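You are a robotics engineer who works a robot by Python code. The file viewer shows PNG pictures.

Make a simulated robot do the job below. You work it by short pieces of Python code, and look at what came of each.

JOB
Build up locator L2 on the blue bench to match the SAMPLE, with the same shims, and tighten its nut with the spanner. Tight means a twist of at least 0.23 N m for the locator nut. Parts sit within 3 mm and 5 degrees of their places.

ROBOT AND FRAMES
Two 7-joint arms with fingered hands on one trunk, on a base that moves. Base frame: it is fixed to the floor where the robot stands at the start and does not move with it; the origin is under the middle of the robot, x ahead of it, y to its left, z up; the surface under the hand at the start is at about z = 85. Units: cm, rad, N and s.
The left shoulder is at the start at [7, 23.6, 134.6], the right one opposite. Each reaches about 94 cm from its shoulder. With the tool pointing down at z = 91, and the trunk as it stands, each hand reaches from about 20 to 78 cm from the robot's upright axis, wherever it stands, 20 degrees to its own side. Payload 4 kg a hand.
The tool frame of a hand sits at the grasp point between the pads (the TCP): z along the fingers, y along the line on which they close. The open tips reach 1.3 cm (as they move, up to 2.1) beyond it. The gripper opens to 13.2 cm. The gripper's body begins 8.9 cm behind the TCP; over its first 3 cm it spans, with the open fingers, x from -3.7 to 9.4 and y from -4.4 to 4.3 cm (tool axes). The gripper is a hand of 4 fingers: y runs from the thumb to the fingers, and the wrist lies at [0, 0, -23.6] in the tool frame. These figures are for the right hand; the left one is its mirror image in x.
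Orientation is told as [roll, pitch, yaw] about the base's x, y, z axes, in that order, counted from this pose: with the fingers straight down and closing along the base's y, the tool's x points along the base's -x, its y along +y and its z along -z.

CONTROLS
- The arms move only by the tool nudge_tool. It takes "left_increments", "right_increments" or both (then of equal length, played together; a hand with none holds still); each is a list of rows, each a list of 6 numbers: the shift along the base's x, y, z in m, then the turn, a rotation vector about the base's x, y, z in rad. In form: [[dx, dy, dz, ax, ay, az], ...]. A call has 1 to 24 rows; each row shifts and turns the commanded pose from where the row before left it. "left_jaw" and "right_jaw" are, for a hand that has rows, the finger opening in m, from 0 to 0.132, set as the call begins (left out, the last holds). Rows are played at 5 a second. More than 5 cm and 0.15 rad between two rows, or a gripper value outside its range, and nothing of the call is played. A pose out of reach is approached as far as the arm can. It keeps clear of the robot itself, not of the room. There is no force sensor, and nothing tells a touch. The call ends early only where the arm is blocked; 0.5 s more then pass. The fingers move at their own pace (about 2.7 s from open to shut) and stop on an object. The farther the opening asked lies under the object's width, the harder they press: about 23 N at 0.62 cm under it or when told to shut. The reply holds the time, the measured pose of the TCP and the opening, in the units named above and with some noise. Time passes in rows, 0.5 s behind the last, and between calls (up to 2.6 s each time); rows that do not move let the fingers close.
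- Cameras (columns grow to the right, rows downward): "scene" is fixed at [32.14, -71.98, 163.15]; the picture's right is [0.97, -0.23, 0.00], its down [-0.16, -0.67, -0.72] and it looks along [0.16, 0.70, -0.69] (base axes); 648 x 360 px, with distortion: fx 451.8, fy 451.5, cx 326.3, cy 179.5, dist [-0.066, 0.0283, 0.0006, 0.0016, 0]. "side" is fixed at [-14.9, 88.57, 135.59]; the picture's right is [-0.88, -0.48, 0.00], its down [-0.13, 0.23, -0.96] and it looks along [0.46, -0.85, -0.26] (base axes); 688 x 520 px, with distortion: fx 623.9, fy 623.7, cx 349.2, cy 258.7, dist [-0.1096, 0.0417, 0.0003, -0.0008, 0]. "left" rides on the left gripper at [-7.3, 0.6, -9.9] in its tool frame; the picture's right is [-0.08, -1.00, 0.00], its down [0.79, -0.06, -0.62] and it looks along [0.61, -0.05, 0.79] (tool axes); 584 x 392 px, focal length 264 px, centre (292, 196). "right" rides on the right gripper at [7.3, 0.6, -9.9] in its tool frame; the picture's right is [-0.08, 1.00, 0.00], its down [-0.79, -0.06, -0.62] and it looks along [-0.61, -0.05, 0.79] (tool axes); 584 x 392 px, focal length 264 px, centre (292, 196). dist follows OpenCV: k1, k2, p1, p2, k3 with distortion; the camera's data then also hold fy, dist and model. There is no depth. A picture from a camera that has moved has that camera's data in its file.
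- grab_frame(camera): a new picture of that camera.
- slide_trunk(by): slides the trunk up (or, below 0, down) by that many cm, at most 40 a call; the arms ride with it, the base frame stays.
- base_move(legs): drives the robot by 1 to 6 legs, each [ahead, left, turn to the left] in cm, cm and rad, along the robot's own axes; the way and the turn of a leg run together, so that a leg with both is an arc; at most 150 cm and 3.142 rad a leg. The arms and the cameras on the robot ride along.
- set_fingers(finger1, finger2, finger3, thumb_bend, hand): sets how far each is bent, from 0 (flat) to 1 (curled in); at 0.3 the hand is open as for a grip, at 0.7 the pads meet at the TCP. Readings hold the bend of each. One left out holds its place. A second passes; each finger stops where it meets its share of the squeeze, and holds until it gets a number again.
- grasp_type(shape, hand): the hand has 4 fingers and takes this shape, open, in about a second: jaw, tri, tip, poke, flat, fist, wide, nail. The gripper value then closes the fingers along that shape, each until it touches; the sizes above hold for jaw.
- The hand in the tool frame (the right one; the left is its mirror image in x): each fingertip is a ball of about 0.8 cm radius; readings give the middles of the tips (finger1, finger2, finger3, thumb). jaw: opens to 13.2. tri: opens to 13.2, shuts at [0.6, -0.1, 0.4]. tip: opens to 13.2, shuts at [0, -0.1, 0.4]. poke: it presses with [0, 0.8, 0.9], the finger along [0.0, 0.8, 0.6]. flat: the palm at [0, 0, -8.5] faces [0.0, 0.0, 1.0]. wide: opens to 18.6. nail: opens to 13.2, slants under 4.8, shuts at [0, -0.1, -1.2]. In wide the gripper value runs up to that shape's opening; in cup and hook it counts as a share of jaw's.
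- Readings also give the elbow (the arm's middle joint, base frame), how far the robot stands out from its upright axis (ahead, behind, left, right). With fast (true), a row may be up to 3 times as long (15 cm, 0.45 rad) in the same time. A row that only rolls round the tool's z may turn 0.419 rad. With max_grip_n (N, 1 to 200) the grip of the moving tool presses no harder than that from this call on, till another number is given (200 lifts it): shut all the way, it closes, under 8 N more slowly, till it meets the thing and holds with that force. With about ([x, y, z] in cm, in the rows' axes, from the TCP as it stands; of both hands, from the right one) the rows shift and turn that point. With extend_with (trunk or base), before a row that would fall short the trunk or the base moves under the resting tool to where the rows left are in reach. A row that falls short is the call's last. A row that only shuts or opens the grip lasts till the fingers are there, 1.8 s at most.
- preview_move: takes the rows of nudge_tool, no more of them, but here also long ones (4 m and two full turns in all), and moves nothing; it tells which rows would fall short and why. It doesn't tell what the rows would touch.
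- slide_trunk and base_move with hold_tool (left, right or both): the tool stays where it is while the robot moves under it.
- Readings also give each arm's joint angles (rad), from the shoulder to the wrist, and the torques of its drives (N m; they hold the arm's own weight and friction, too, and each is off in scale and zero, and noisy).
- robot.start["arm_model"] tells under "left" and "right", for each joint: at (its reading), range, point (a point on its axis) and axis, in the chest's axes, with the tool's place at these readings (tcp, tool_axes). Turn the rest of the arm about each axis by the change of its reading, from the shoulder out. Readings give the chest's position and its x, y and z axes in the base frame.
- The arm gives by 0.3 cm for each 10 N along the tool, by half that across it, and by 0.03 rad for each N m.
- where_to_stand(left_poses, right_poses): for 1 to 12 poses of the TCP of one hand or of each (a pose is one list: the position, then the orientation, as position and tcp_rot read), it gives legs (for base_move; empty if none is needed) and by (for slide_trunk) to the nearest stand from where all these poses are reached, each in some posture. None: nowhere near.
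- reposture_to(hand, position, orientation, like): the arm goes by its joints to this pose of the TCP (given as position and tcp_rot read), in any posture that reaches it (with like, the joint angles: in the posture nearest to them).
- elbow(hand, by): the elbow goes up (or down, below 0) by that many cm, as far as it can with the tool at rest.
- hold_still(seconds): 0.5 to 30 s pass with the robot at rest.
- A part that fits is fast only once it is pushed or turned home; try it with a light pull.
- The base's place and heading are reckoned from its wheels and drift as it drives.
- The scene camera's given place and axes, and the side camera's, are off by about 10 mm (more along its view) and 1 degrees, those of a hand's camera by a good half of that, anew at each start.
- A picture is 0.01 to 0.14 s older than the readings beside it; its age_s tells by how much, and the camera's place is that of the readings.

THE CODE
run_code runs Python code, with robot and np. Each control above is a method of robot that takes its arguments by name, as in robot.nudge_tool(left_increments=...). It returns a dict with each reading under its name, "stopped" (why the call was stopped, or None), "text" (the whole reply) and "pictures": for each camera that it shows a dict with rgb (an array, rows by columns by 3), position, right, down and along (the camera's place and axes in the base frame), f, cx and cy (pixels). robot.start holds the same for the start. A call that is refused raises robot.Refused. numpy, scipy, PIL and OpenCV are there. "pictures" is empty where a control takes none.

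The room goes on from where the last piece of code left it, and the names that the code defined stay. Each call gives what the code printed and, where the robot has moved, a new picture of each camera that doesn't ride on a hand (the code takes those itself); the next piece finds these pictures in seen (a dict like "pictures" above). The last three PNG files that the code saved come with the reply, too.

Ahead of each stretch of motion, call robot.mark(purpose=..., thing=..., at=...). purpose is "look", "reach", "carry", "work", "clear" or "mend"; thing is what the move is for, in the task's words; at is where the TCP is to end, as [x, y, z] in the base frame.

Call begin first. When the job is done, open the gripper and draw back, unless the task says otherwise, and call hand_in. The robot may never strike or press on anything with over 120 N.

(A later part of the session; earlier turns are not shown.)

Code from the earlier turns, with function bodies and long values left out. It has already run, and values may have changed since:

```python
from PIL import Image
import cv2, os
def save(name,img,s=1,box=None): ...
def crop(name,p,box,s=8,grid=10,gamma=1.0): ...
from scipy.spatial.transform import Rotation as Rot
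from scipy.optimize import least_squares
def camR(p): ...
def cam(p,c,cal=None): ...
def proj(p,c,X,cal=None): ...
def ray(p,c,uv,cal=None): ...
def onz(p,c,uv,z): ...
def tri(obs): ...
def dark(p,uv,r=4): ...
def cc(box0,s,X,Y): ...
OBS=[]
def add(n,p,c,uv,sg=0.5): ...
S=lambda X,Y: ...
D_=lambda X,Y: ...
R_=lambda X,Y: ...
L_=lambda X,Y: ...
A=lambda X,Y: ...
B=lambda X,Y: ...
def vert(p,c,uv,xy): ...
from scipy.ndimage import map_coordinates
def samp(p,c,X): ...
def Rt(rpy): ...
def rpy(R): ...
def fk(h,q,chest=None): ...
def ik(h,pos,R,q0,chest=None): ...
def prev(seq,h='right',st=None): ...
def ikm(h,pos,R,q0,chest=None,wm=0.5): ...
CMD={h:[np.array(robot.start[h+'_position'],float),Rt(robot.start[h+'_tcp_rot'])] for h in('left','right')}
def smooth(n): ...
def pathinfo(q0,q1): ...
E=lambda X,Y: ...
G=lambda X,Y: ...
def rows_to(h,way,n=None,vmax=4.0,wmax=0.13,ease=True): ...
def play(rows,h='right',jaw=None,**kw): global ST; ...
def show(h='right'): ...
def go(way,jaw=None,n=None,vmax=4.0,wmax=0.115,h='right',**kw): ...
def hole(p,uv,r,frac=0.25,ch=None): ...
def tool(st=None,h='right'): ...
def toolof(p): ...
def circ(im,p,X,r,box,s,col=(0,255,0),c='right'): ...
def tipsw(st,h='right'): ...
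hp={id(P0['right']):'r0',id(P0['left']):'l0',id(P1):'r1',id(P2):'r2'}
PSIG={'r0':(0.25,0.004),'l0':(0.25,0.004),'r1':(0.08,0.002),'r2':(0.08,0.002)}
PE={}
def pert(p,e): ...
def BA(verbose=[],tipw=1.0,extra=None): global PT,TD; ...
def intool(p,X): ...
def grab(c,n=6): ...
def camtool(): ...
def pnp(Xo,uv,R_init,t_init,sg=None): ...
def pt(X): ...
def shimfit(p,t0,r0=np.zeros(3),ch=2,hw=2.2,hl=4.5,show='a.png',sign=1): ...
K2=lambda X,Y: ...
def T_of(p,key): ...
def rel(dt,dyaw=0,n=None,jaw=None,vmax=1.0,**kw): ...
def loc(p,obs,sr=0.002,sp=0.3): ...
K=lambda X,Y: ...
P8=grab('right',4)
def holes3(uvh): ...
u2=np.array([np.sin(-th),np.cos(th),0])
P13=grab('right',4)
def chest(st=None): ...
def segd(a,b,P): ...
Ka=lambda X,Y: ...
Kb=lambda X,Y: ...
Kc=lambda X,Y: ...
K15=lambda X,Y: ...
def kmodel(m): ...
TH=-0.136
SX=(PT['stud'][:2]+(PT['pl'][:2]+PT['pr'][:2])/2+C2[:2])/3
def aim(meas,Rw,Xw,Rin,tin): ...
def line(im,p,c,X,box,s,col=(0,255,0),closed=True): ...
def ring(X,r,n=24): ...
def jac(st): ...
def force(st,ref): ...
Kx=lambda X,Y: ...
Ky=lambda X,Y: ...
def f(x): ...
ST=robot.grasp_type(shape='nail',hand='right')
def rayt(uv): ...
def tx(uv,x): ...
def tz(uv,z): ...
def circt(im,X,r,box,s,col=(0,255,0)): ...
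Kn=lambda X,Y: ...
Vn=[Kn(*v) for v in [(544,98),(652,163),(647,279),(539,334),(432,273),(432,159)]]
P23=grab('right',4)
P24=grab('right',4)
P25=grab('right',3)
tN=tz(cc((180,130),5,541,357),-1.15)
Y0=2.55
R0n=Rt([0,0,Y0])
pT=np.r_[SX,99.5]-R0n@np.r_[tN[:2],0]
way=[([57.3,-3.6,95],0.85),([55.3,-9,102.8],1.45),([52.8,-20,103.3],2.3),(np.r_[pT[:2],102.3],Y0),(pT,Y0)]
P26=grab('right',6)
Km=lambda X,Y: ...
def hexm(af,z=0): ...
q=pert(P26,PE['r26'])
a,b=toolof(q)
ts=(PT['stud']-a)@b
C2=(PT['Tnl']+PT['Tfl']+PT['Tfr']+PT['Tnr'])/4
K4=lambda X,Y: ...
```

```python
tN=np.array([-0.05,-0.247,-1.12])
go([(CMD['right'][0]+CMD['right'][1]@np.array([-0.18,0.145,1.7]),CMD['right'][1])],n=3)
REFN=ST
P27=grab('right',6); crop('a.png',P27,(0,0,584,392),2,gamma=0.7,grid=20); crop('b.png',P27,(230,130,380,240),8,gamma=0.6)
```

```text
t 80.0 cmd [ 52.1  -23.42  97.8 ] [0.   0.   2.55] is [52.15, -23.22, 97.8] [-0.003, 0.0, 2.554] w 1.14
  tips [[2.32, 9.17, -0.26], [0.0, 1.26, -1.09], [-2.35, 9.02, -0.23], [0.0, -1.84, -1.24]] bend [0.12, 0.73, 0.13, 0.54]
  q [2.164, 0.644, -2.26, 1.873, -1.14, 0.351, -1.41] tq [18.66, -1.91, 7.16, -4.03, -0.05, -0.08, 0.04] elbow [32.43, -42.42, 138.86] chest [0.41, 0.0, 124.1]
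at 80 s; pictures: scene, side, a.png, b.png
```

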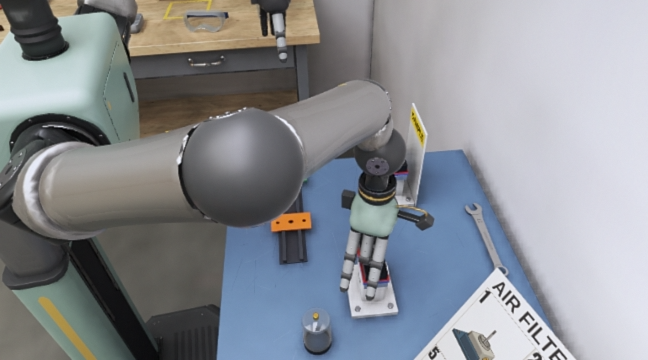

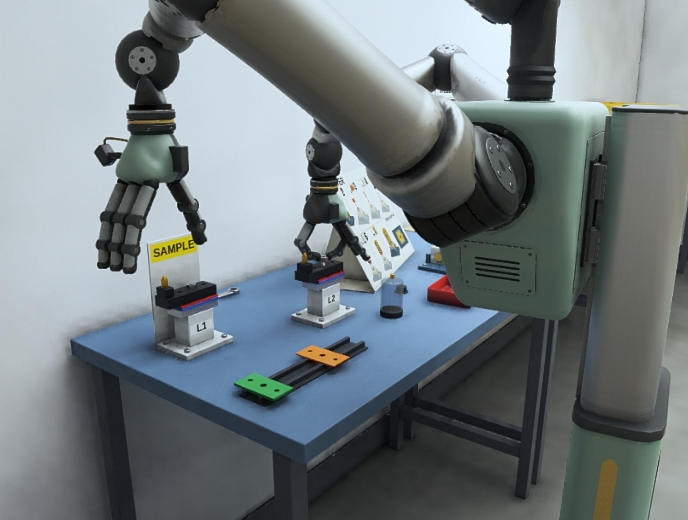

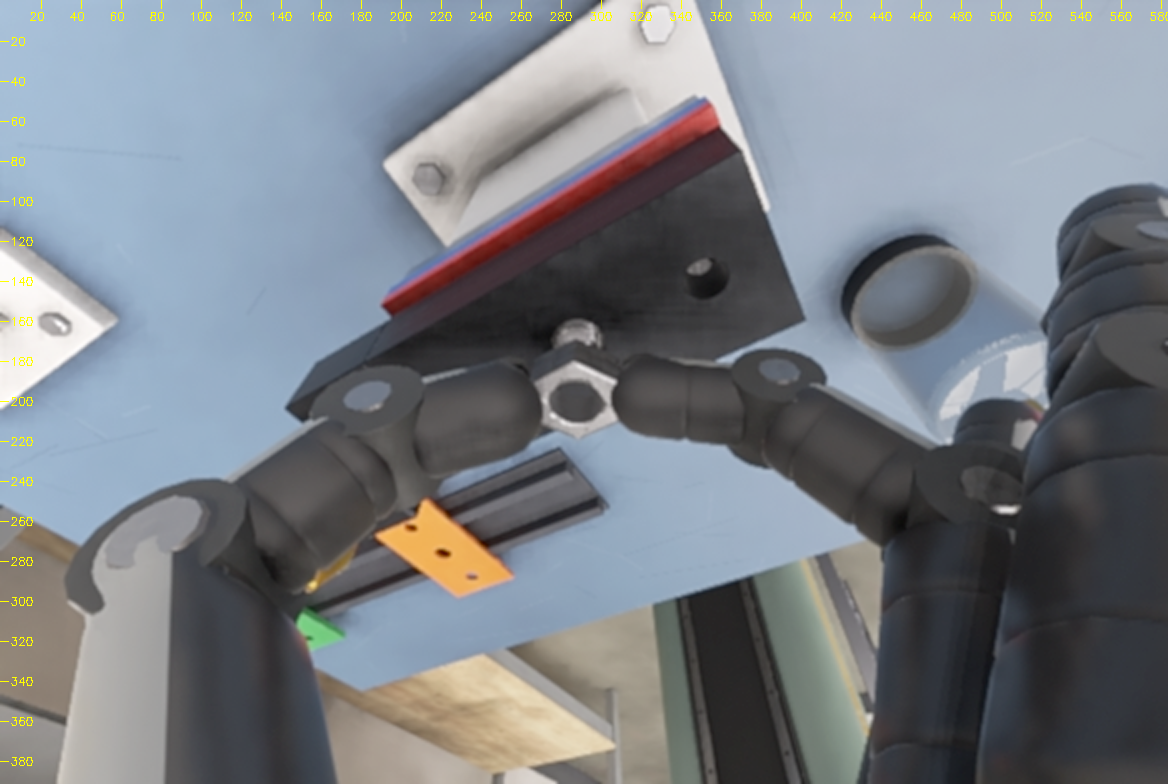

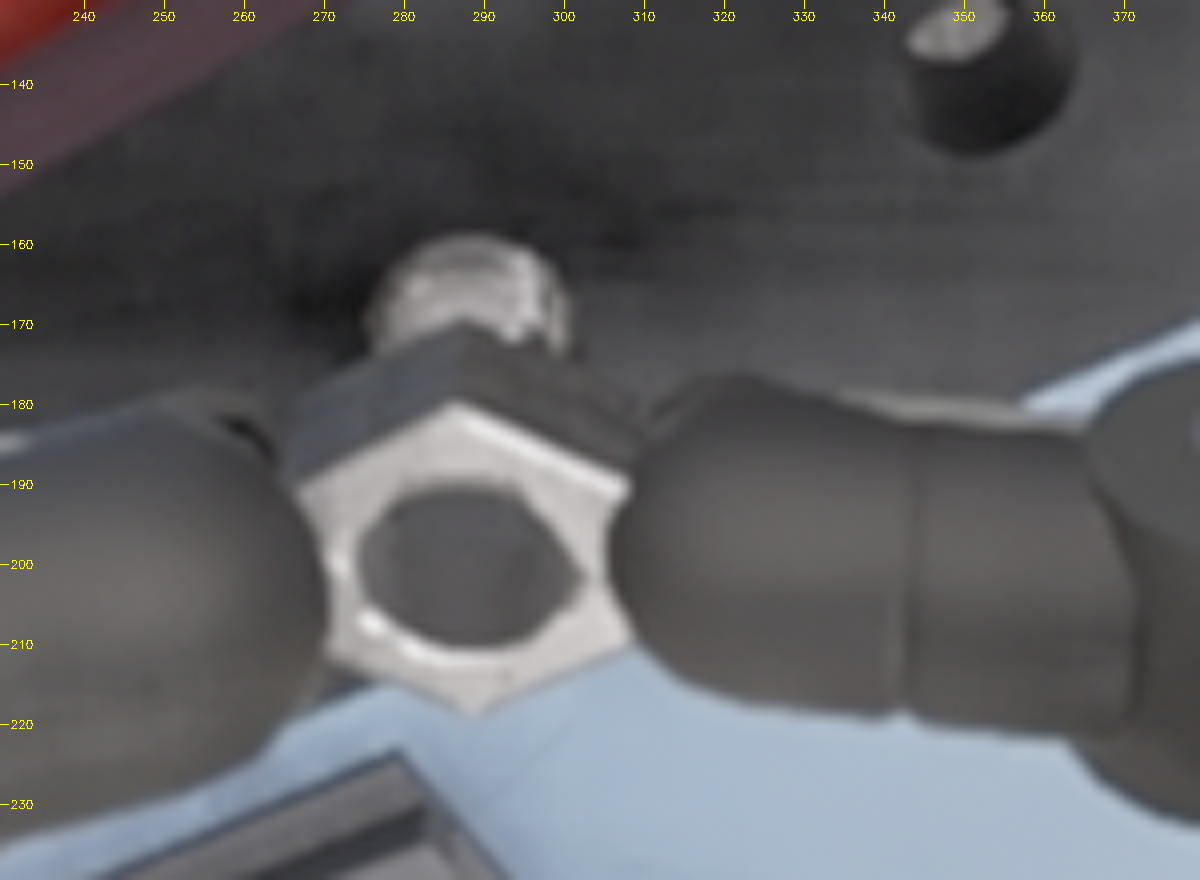

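```python
SX=(PT['stud'][:2]*2+(PT['pl'][:2]+PT['pr'][:2])/2+C2[:2])/4; ZP=C2[2]; ZB=ZP+3.0; ZS=PT['stud'][2]; print(SX,ZB,ZS)
u2=np.array([np.sin(-TH),np.cos(TH),0]); w2=np.array([u2[1],-u2[0],0])
def W(u,w_,z): return np.r_[SX,0]+u*u2+w_*w2+np.array([0,0,z])
def edges_fit(p,segs,iters=3,rng_=(4,2.5,1.5),sp=0.2,sr=0.002,draw=None,mask=None,e0=None,quiet=False):
    g=cv2.GaussianBlur(p['rgb'].astype(np.float32),(0,0),0.6); e=np.zeros(6) if e0 is None else e0.copy()
    for it in range(iters):
        q=pert(p,e); D=[]
        for A_,B_ in segs:
            n=max(3,int(np.linalg.norm(B_-A_)/0.25)); X=A_+np.linspace(0.06,0.94,n)[:,None]*(B_-A_); U=proj(q,'right',X); t=U[-1]-U[0]; t/=np.linalg.norm(t); nn=np.array([-t[1],t[0]])
            ss=np.arange(-rng_[it],rng_[it]+.01,0.125)
            for x,u in zip(X,U):
                if not(6<u[0]<577 and 6<u[1]<385): continue
                if mask is not None and mask[int(u[1]),int(u[0])]: continue
                Pp=u+ss[:,None]*nn; v=np.stack([map_coordinates(g[...,k],[Pp[:,1],Pp[:,0]],order=1) for k in range(3)],1)
                gr=np.linalg.norm(v[8:]-v[:-8],axis=1); i=np.argmax(gr)
                if gr[i]>10 and 0<i<len(gr)-1:
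                    wgt=np.clip(gr-0.7*gr[i],0,None); D.append((x,u+nn*(wgt@ss[4:-4]/wgt.sum()),nn))
        X=np.array([d[0] for d in D]);U=np.array([d[1] for d in D]);N=np.array([d[2] for d in D])
        s=least_squares(lambda e:np.r_[((proj(pert(p,e),'right',X)-U)*N).sum(1)/0.9,e[:3]/sp,e[3:]/sr],e,loss='cauchy',x_scale=[.1]*3+[.002]*3); e=s.x
    if not quiet: print('edges',len(D),'rms',np.median(np.abs(s.fun[:-6]))*0.9,e)
    q=pert(p,e)
    if draw:
        box=(120,0,480,300); im=crop(draw,p,box,3,gamma=0.6)
        for A_,B_ in segs: line(im,q,'right',[A_,B_],box,3,closed=False)
        for u in U: cv2.circle(im,tuple(np.round((u-box[:2]+0.5)*3).astype(int)),1,(255,0,255),-1)
        Image.fromarray(im).save(draw)
    return q
def rect(u0,u1,hw,z): c=[W(u0,-hw,z),W(u1,-hw,z),W(u1,hw,z),W(u0,hw,z)]; return [(c[i],c[(i+1)%4]) for i in range(4)]
def handmask(p,extra=None):
    m=np.zeros((392,584),np.uint8)
    cv2.fillPoly(m,[np.array([(0,392),(20,270),(80,232),(150,180),(265,172),(288,165),(315,170),(420,168),(480,195),(520,90),(584,85),(584,392),(430,392),(430,275),(360,228),(290,225),(200,250),(160,310),(175,392)])],1); return m
MN=handmask(P27)
base=[(PT[a_],PT[b_]) for a_,b_ in [('Bfl','Bfr'),('Bfr','Bnr'),('Bnr','Bnl'),('Bnl','Bfl')]]
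segs=[rect(-4.45,7.2,1.98,ZB)[i] for i in (0,3)]+[(W(4.5,2.4,ZP+1),W(-4.5,2.4,ZP+1)),base[0],(PT['Bfl'],PT['Bfl']+0.3*(PT['Bnl']-PT['Bfl'])),(PT['Bfr'],PT['Bfr']+0.6*(PT['Bnr']-PT['Bfr']))]
for P,nm in((P26,'a.png'),(P27,'b.png')):
    q=edges_fit(P,segs,draw=nm,mask=MN); a,b=toolof(q); print(a,(np.r_[SX,ZS]-a)@b)
print((onz(q,'right',cc((230,130),8,469,234),ZB)-a)@b-[0.5,0,0])
```

```text
[ 52.448 -23.113] 96.99445645063724 97.90150880825826
edges 122 rms 0.0696801726412973 [-0.024 -0.092 -0.271 -0.001  0.005 -0.005]
[ 52.549 -23.257  99.368] [-0.155 -0.064  1.467]
edges 108 rms 0.07999681870070458 [-0.1   -0.019 -0.137 -0.     0.004 -0.007]
[ 52.216 -23.226  97.7  ] [ 0.128 -0.223 -0.202]
[ 0.231 -0.203  0.703]
at 80 s; pictures: a.png, b.png
```

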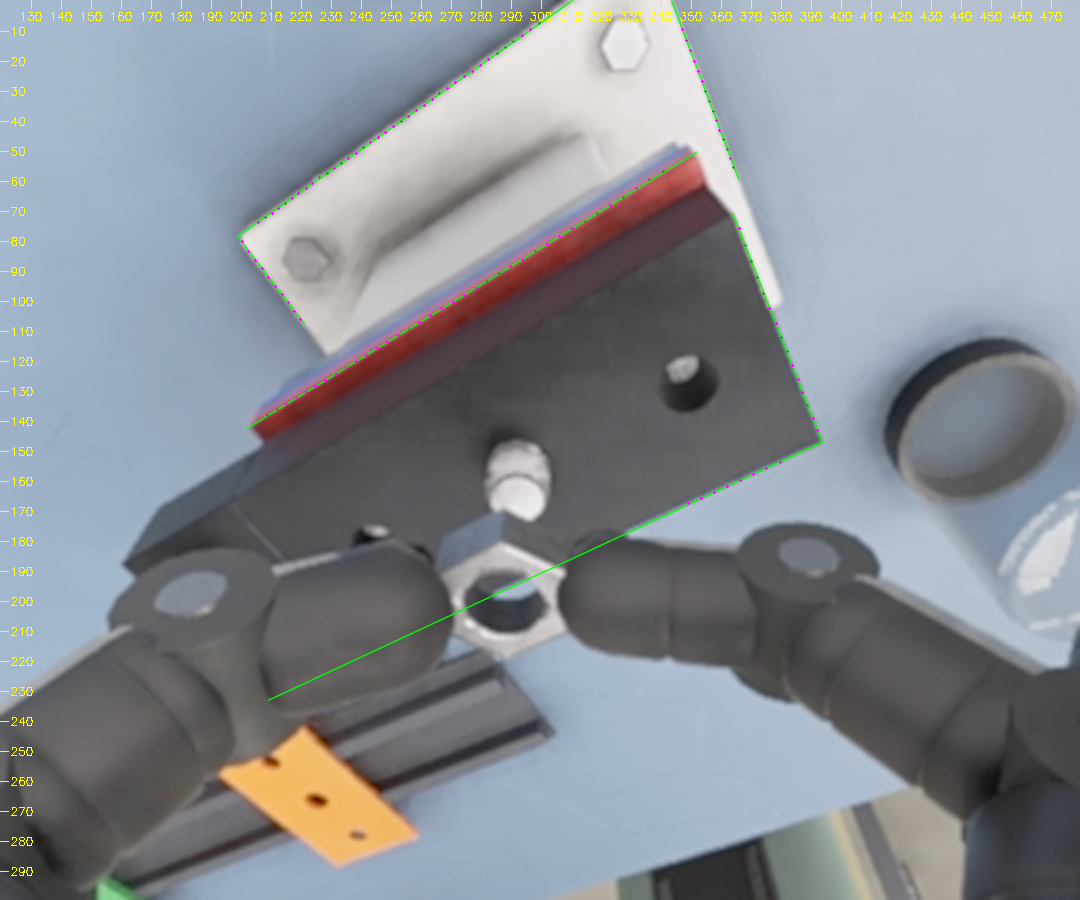

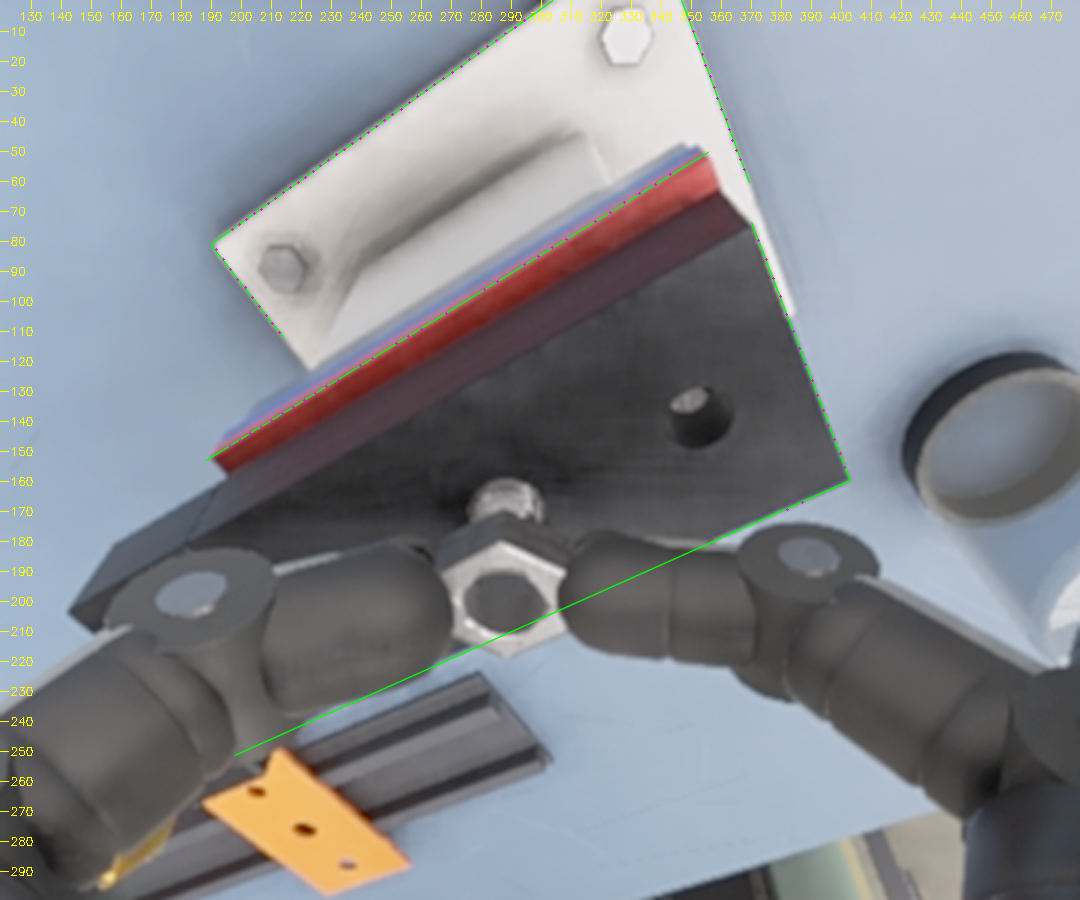

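```python
p,R=CMD['right']
go([(p+R@np.array([0.08,-0.01,0.1]),R),(p+R@np.array([0.08,-0.01,0.42]),R)],n=3); print(force(ST,REFN))
P28=grab('right',6); crop('b.png',P28,(230,130,380,240),8,gamma=0.6)
q=edges_fit(P28,segs,mask=MN); a,b=toolof(q); BIAS=np.array([-0.07,-0.04,0.185]); print(a,(np.r_[SX,ZS]-a)@b+BIAS)
crop('a.png',grab('side',10),(295,235,350,280),16,gamma=0.7)
```

```text
t 81.0 cmd [ 52.17 -23.46  97.38] [0.   0.   2.55] is [52.34, -23.33, 97.35] [-0.001, -0.002, 2.554] w 1.11
  tips [[2.32, 9.17, -0.26], [0.0, 1.26, -1.09], [-2.35, 9.02, -0.23], [0.0, -1.84, -1.24]] bend [0.12, 0.73, 0.13, 0.54]
  q [2.119, 0.668, -2.201, 1.864, -1.19, 0.325, -1.429] tq [18.93, -2.59, 6.81, -3.49, -0.1, -0.01, 0.08] elbow [32.65, -42.83, 137.28] chest [0.32, -0.0, 123.93]
[ 0.411 -0.01   0.337]
edges 106 rms 0.11789573821251174 [-0.058 -0.024 -0.136 -0.     0.    -0.006]
[ 52.267 -23.299  97.322] [-0.027 -0.296 -0.395]
at 81 s; pictures: scene, side, b.png, a.png
```

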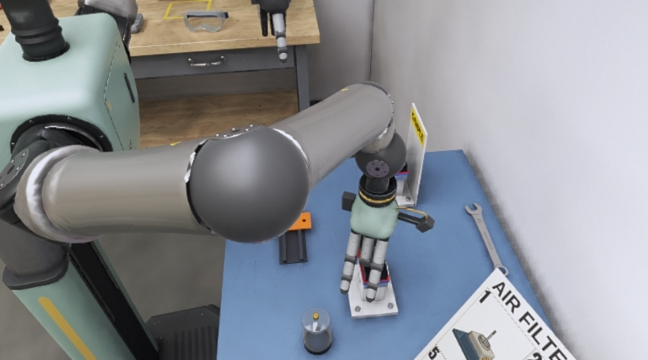

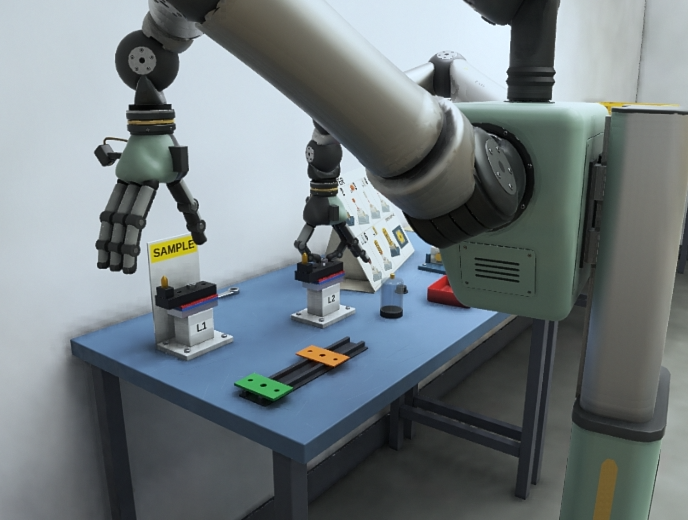

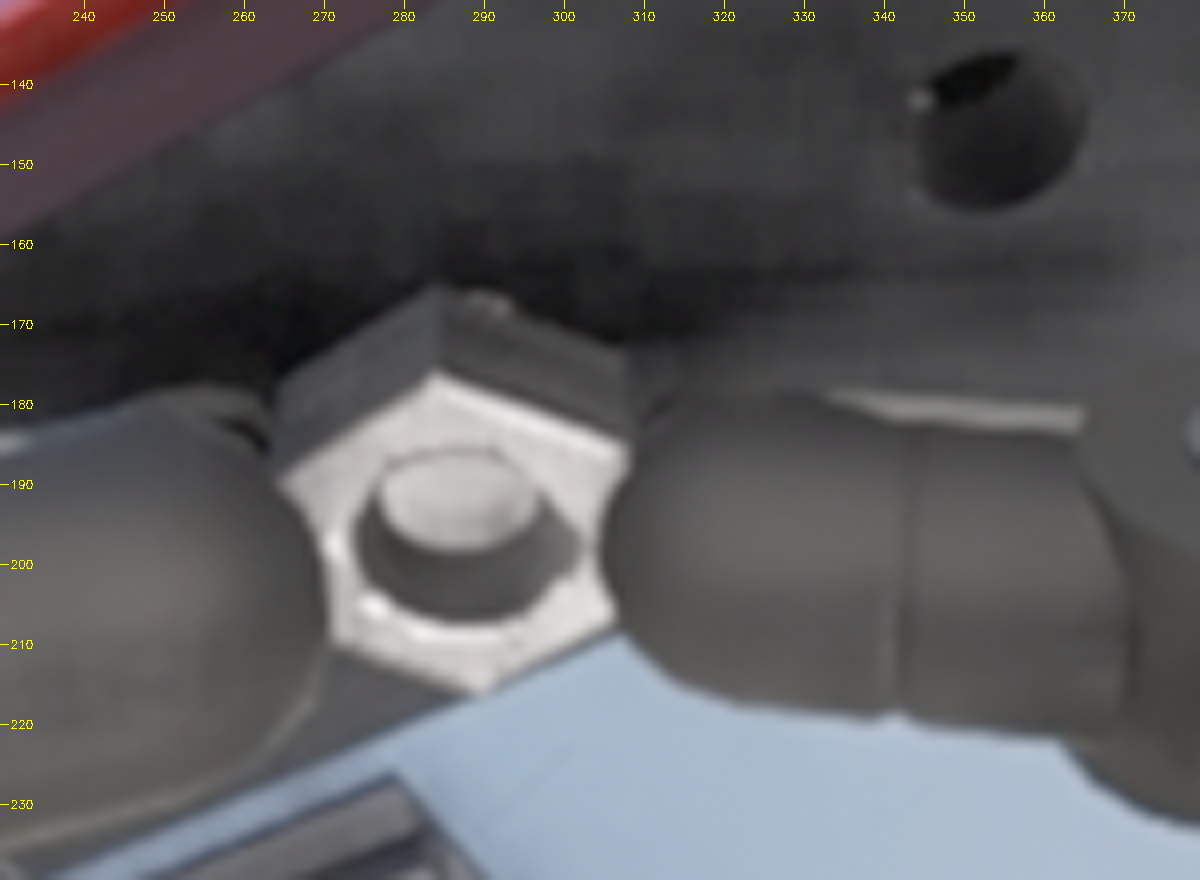

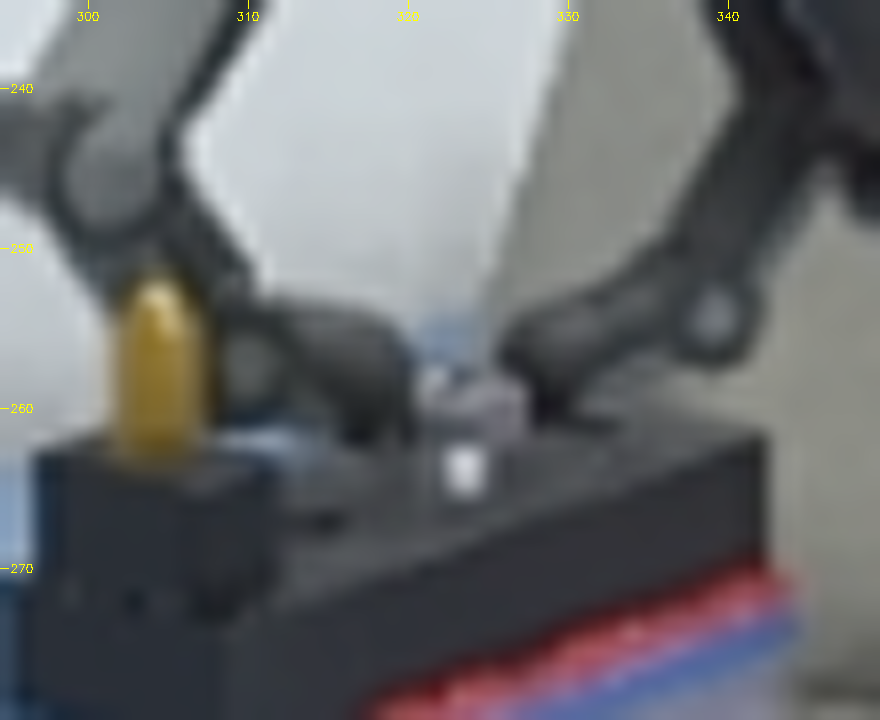

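```python
K8=lambda X,Y:cc((230,130),8,X,Y)
print('stud',tz(K8(459,491),-0.395), tz(K8(459,491),-0.55))
for z in (-1.1,-1.0,-0.9,-0.8): print('nut',tz(K8(466,537),z))
for nm,V,Vb in [('27',[(457,399),(632,484),(637,646),(474,718),(325,660),(293,492)],(462,319)),('28',[(437,369),(631,450),(620,630),(484,696),(330,642),(277,484)],(441,285))]:
    V=[K8(*v) for v in V]; ii=[0,1,3,5] 
    t,r,e=pnp(hexm(1.735)[ii],[V[i] for i in ii],np.eye(3),[0,0,-1]); print(nm,t,r,e)
    X0=t+hexm(1.735)[0]@Rot.from_rotvec(r).as_matrix().T; print(' thickness',tx(K8(*Vb),X0[0])[2]-X0[2])
Sd=grab('side',16); box=(305,245,340,275); im=crop('a.png',Sd,box,28,gamma=0.6)
for z,r,col in [(ZB,0.5,(0,255,0)),(ZS,0.4,(0,255,0)),(ZB+0.6,0.95,(255,255,0)),(ZB+1.4,0.95,(255,255,0))]: line(im,Sd,'side',ring(np.r_[SX,z],r),box,28,col)
Image.fromarray(im).save('a.png')
```

```text
stud [-0.14  -0.318 -0.395] [-0.024 -0.305 -0.55 ]
nut [ 0.11  -0.252 -1.1  ]
nut [ 0.032 -0.26  -1.   ]
nut [-0.047 -0.268 -0.9  ]
nut [-0.125 -0.276 -0.8  ]
27 [-0.576 -0.317 -0.485] [-0.009 -0.087  0.04 ] [ 0.038  0.275 -0.009 -0.174  0.02   0.081 -0.049 -0.183]
 thickness 0.7598348572814453
28 [-0.167 -0.292 -0.815] [ 0.016 -0.037 -0.028] [ 0.272  0.8   -0.141 -0.5    0.131  0.238 -0.261 -0.542]
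 thickness 0.8138922578185279
at 81 s; pictures: a.png
```

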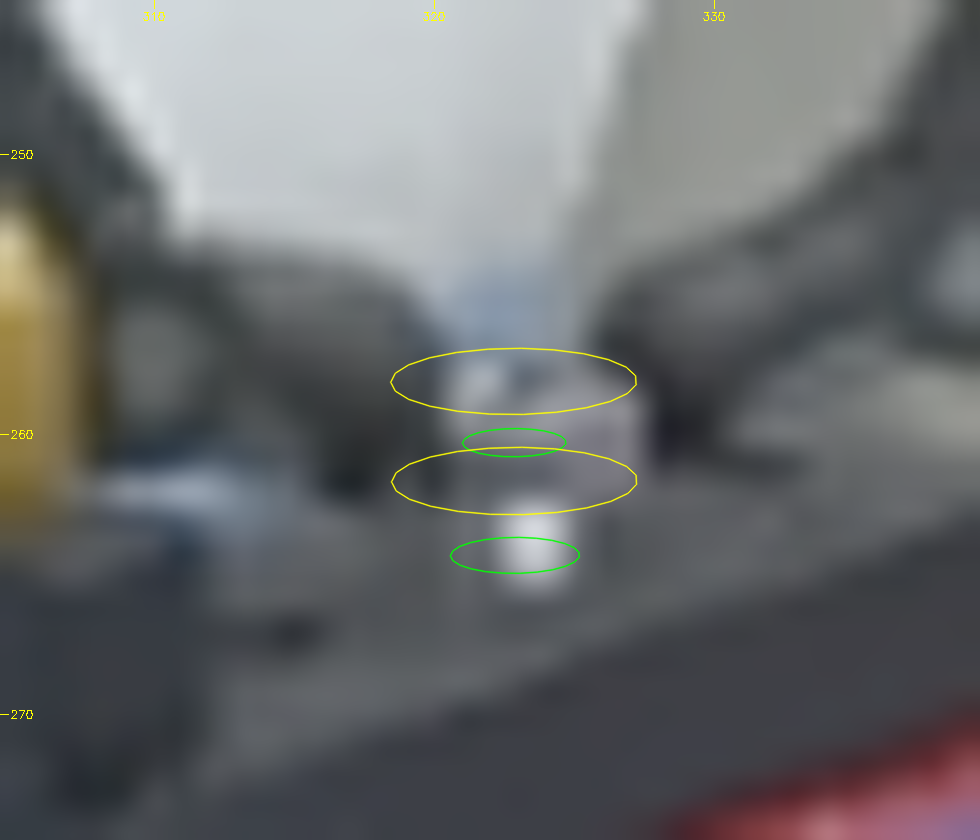

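```python
def arc(center,dyaw,dz,n,ease=True):
    p,R=CMD['right']; t=np.linspace(0,1,n+1)
    if ease and n>3: t=t-np.sin(2*np.pi*t)/(2*np.pi)*0.15
    rows=[]; c=np.array([center[0],center[1],p[2]])
    P=[c+Rot.from_rotvec([0,0,dyaw*s]).apply(p-c)+[0,0,dz*s] for s in t]
    return [list((P[i+1]-P[i])/100)+[0,0,dyaw*(t[i+1]-t[i])] for i in range(n)]
AX=CMD['right'][0]+CMD['right'][1]@np.array([-0.06,-0.29,0]); print(AX)
robot.mark(purpose='work',thing='locator nut: start it on the thread',at=[AX[0],AX[1],97.3])
play(arc(AX,-1.85,-0.05,15)); print(force(ST,REFN))
P29=grab('right',6); crop('b.png',P29,(230,130,380,240),8,gamma=0.6); crop('a.png',P29,(0,0,584,392),2,gamma=0.7,grid=20)
```

```text
[ 52.284 -23.182  97.38 ]
t 84.5 cmd [ 52.05 -23.    97.33] [0.  0.  0.7] is [52.2, -22.94, 97.44] [-0.004, 0.0, 0.696] w 1.07
  tips [[2.32, 9.17, -0.26], [0.07, 1.1, -1.06], [-2.35, 9.02, -0.23], [-0.03, -1.74, -1.3]] bend [0.12, 0.73, 0.13, 0.54]
  q [2.028, 0.696, -2.068, 1.854, -1.29, 0.274, 0.412] tq [16.85, -2.06, 6.65, -1.97, -0.2, 0.71, 0.11] elbow [32.95, -43.81, 135.19] chest [0.39, -0.02, 124.2]
[ 3.337 -1.127  1.919]
at 84 s; pictures: scene, side, b.png, a.png
```

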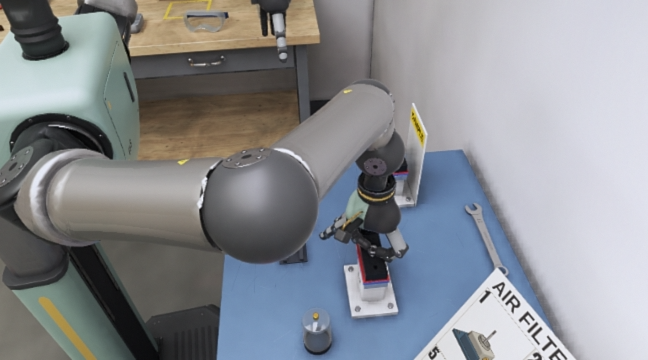

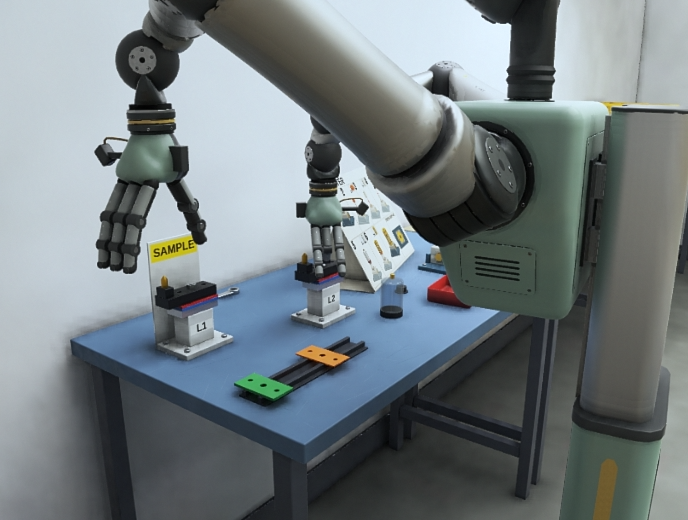

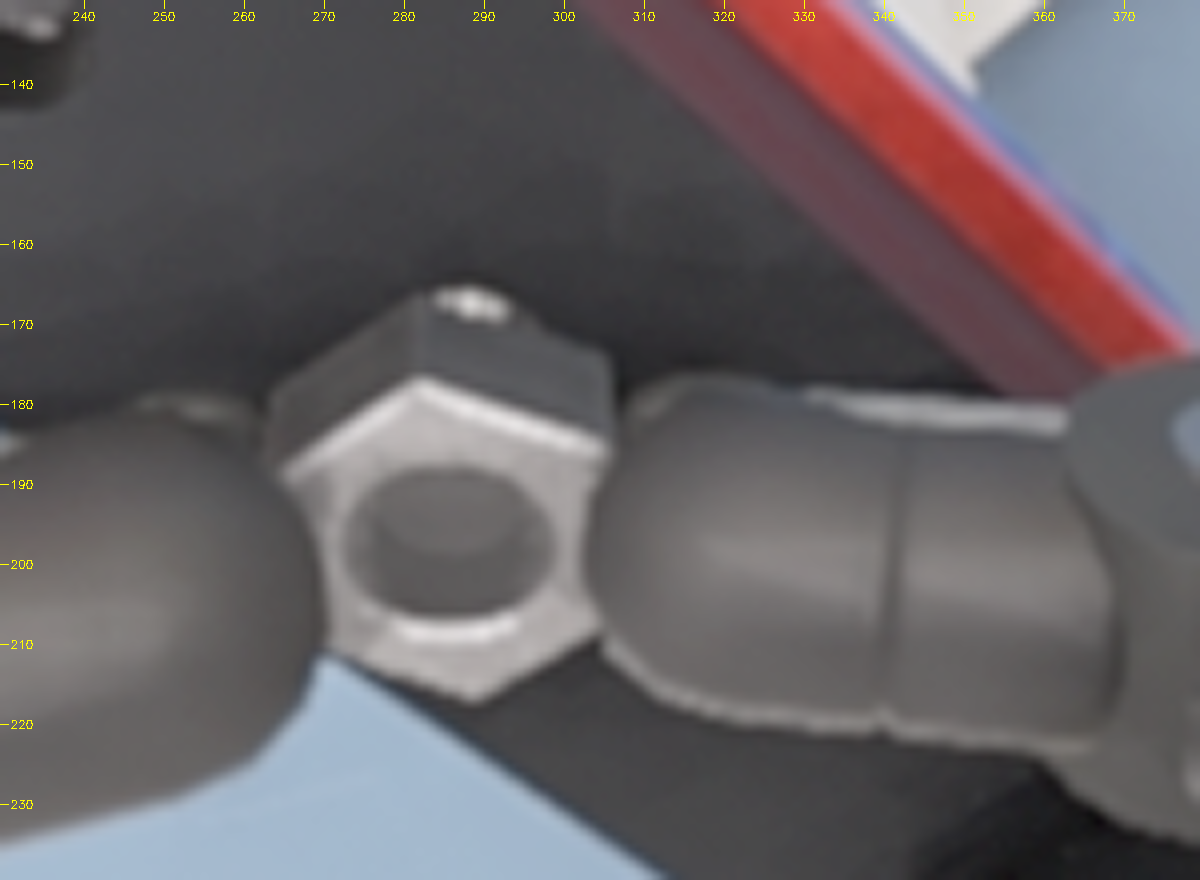

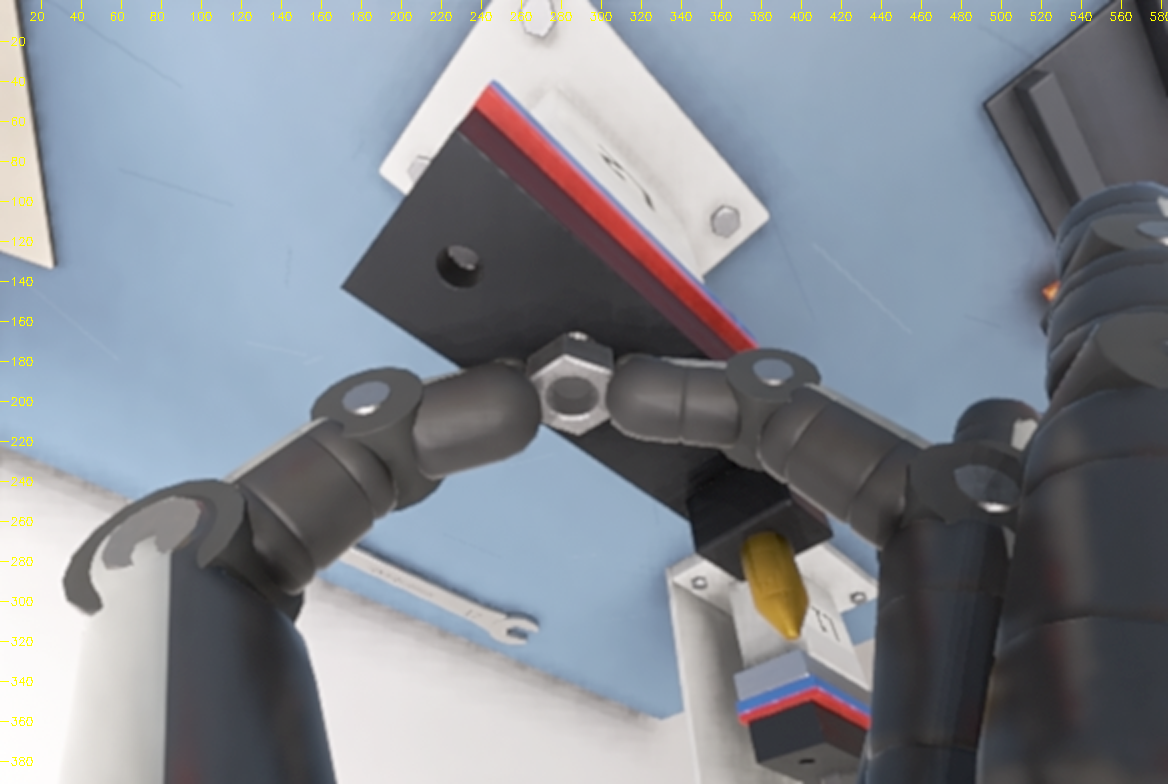

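```python
AXC=np.array([52.37,-23.25]); ZJ=98.55
robot.mark(purpose='work',thing='locator nut: run it down by hand',at=[AXC[0],AXC[1],ZJ])
play([[0]*6],jaw=2.8,max_grip_n=8)
P30=grab('right',6); crop('b.png',P30,(230,130,380,240),8,gamma=0.6)
go([(np.r_[AXC,99.2],0.7)],n=2)
ST=robot.grasp_type(shape='jaw',hand='right'); show()
play([[0]*6],jaw=2.8)
P31=grab('right',6); crop('a.png',P31,(130,60,470,300),4,gamma=0.6)
```

```text
t 86.1 cmd [ 52.05 -23.    97.33] [0.  0.  0.7] is [52.05, -22.9, 97.34] [-0.002, 0.001, 0.701] w 2.84
  tips [[2.27, 10.24, -1.14], [0.0, 2.17, -1.09], [-2.29, 10.25, -1.14], [-0.05, -2.43, -1.22]] bend [0.02, 0.67, 0.02, 0.5]
  q [2.028, 0.696, -2.07, 1.855, -1.286, 0.274, 0.408] tq [18.83, -1.67, 7.94, -3.47, 0.09, 0.05, 0.04] elbow [32.8, -43.69, 135.03] chest [0.34, 0.0, 124.19]
t 87.0 cmd [ 52.37 -23.25  99.2 ] [0.  0.  0.7] is [52.47, -23.11, 99.3] [-0.002, 0.001, 0.701] w 2.85
  tips [[2.27, 10.24, -1.14], [0.0, 2.17, -1.09], [-2.26, 10.15, -1.21], [-0.05, -2.43, -1.22]] bend [0.02, 0.67, 0.01, 0.5]
  q [2.11, 0.679, -2.129, 1.847, -1.264, 0.337, 0.403] tq [18.33, -1.54, 7.98, -4.12, 0.0, 0.14, -0.01] elbow [32.72, -43.32, 137.53] chest [0.39, 0.02, 123.98]
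t 87.9 cmd [ 52.37 -23.25  99.2 ] [0.  0.  0.7] is [52.47, -23.13, 99.29] [-0.002, 0.001, 0.701] w 13.14
  tips [[2.27, 7.46, 0.46], [-0.03, 7.34, 0.52], [-2.23, 7.59, 0.48], [0.0, -7.27, 0.32]] bend [0.29, 0.3, 0.28, 0.31]
  q [2.108, 0.679, -2.129, 1.847, -1.264, 0.337, 0.403] tq [18.24, -2.4, 7.35, -3.77, 0.08, 0.06, 0.07] elbow [32.72, -43.32, 137.53] chest [0.4, 0.0, 123.98]
t 91.8 cmd [ 52.37 -23.25  99.2 ] [0.  0.  0.7] is [52.49, -23.08, 99.34] [-0.002, -0.001, 0.701] w 2.77
  tips [[2.33, 2.01, 0.51], [-0.04, 2.06, 0.57], [-2.32, 2.28, 0.59], [0.06, -2.05, 0.24]] bend [0.62, 0.62, 0.61, 0.62]
  q [2.11, 0.679, -2.128, 1.847, -1.264, 0.337, 0.403] tq [17.92, -2.81, 7.62, -3.73, -0.02, -0.03, 0.08] elbow [32.56, -43.07, 137.47] chest [0.4, 0.0, 123.97]
at 92 s; pictures: scene, side, b.png, a.png
```

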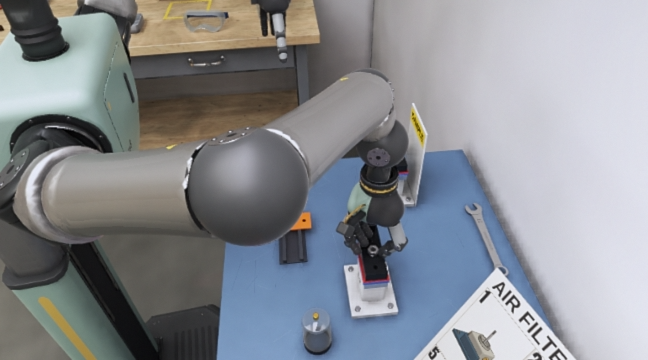

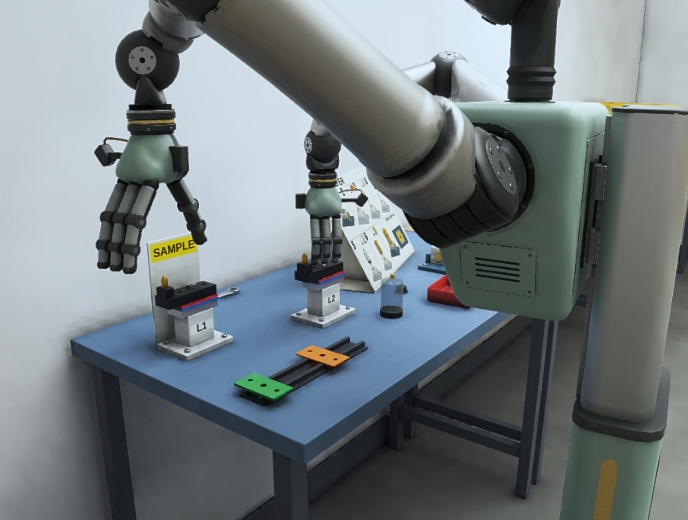

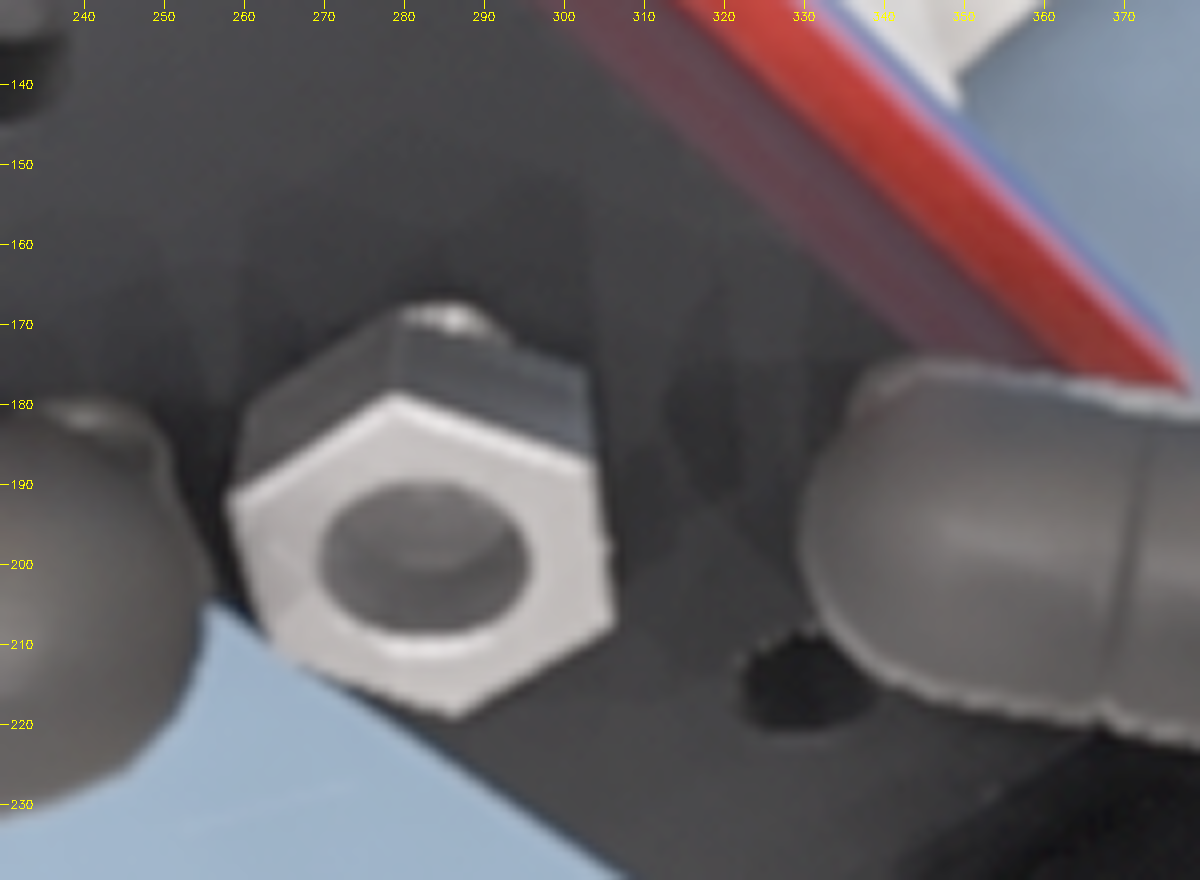

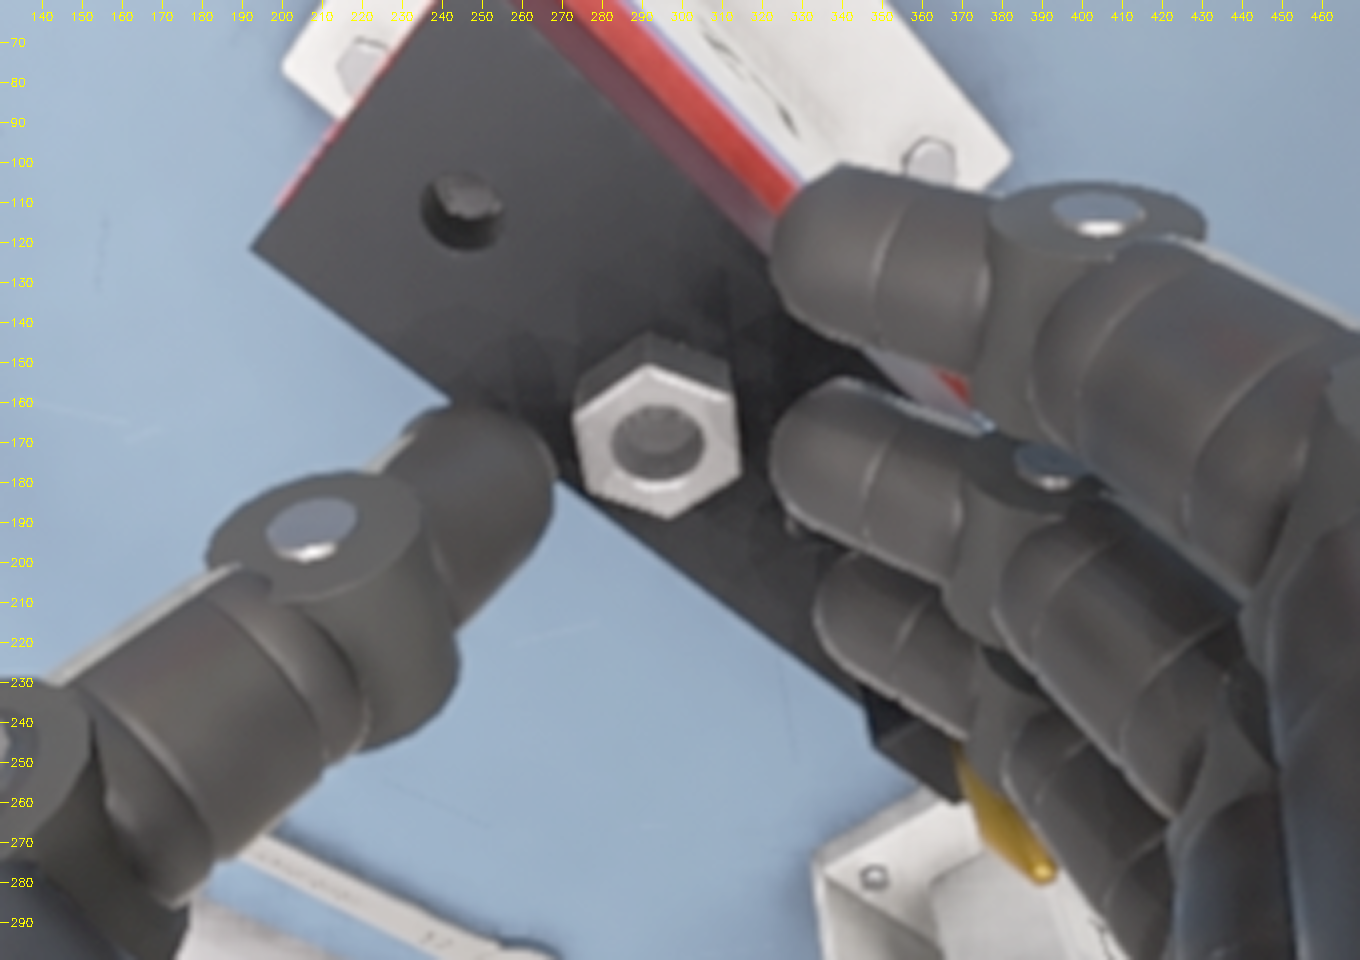

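```python
print('f1 DIP',tx((403.8,112.5),3.25),'outer',tx((431,117),3.25),'f1 PIP(3.6)',tx((530,164.5),3.3),'outer',tx((582,180),3.3),'f1 DIP(3.6)',tx((420,112),3.25),'thumb DIP',tx((207.5,189.7),1.15))
def nutfit(p,ztop,c0=(0,-0.05),draw='b.png',af=1.72):
    """hexagon of the nut's top in the tool frame, at height ztop (base frame)"""
    a,b=toolof(p); g=cv2.GaussianBlur(p['rgb'].astype(np.float32).mean(2),(0,0),0.6)
    up=b.T@[0,0,1.]; zt=-(ztop-a[2])
    def pts(x,off):
        P=[]
        for k in range(6):
            an=x[2]+np.pi/6+k*np.pi/3; n=np.array([np.cos(an),np.sin(an)]); t=np.array([-n[1],n[0]])
            P.append(x[:2]+n*(x[3]/2+off)+np.linspace(-0.38,0.38,9)[:,None]*t)
        P=np.concatenate(P); return pt(np.c_[P,np.full(len(P),zt)])
    def val(U): return map_coordinates(g,[U[:,1],U[:,0]],order=1)
    def score(x): return -np.sum(np.tanh((val(pts(x,-0.045))-val(pts(x,0.045)))/60))
    best=min(((score(np.array([c0[0]+dx,c0[1]+dy,an,af])),dx,dy,an) for dx in np.arange(-0.4,0.41,0.08) for dy in np.arange(-0.32,0.33,0.08) for an in np.arange(-0.52,0.52,0.075)))
    from scipy.optimize import minimize
    x0=np.array([c0[0]+best[1],c0[1]+best[2],best[3],af])
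    s=minimize(score,x0,method='Nelder-Mead',options=dict(initial_simplex=np.vstack([x0,x0+np.diag([.03,.03,.04,.03])]),xatol=1e-3,fatol=1e-3)); x=s.x
    cn=b@np.array([np.cos(x[2]),np.sin(x[2]),0]); wa=np.arctan2(cn[1],cn[0])%(np.pi/3)
    print('nut in tool',x[:2],round(zt,2),'angle in tool',round(x[2],3),'af',round(x[3],3),'score',round(-s.fun,1),'corner angle in base',round(wa,3))
    if draw:
        c=pt([x[0],x[1],zt])[0].astype(int); box=(c[0]-45,c[1]-42,c[0]+45,c[1]+33); im=crop(draw,p,box,10,gamma=0.6)
        V=pt(hexm(x[3],zt)@Rot.from_rotvec([0,0,x[2]]).as_matrix().T+[x[0],x[1],0])
        for v in V: cv2.circle(im,tuple(np.round((v-box[:2]+0.5)*10).astype(int)),2,(255,0,0),-1)
        cv2.circle(im,tuple(np.round((pt([x[0],x[1],zt])[0]-box[:2]+0.5)*10).astype(int)),2,(255,0,0),-1)
        Image.fromarray(im).save(draw)
    return x,wa
o,Rc=camtool()
n30=nutfit(P30,98.3,(-0.1,-0.45),'a.png'); n31=nutfit(P31,98.3)
```

```text
f1 DIP [ 3.25   3.458 -1.422] outer [ 3.25   4.054 -1.887] f1 PIP(3.6) [ 3.3    4.831 -4.614] outer [ 3.3    5.318 -5.202] f1 DIP(3.6) [ 3.25   3.907 -1.474] thumb DIP [ 1.15  -2.935 -1.77 ]
nut in tool [-0.217 -0.477] -0.87 angle in tool -0.065 af 1.775 score 45.6 corner angle in base 0.765
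nut in tool [-0.021 -0.004] 0.91 angle in tool -0.054 af 1.759 score 46.7 corner angle in base 0.756
at 92 s; pictures: a.png, b.png
```

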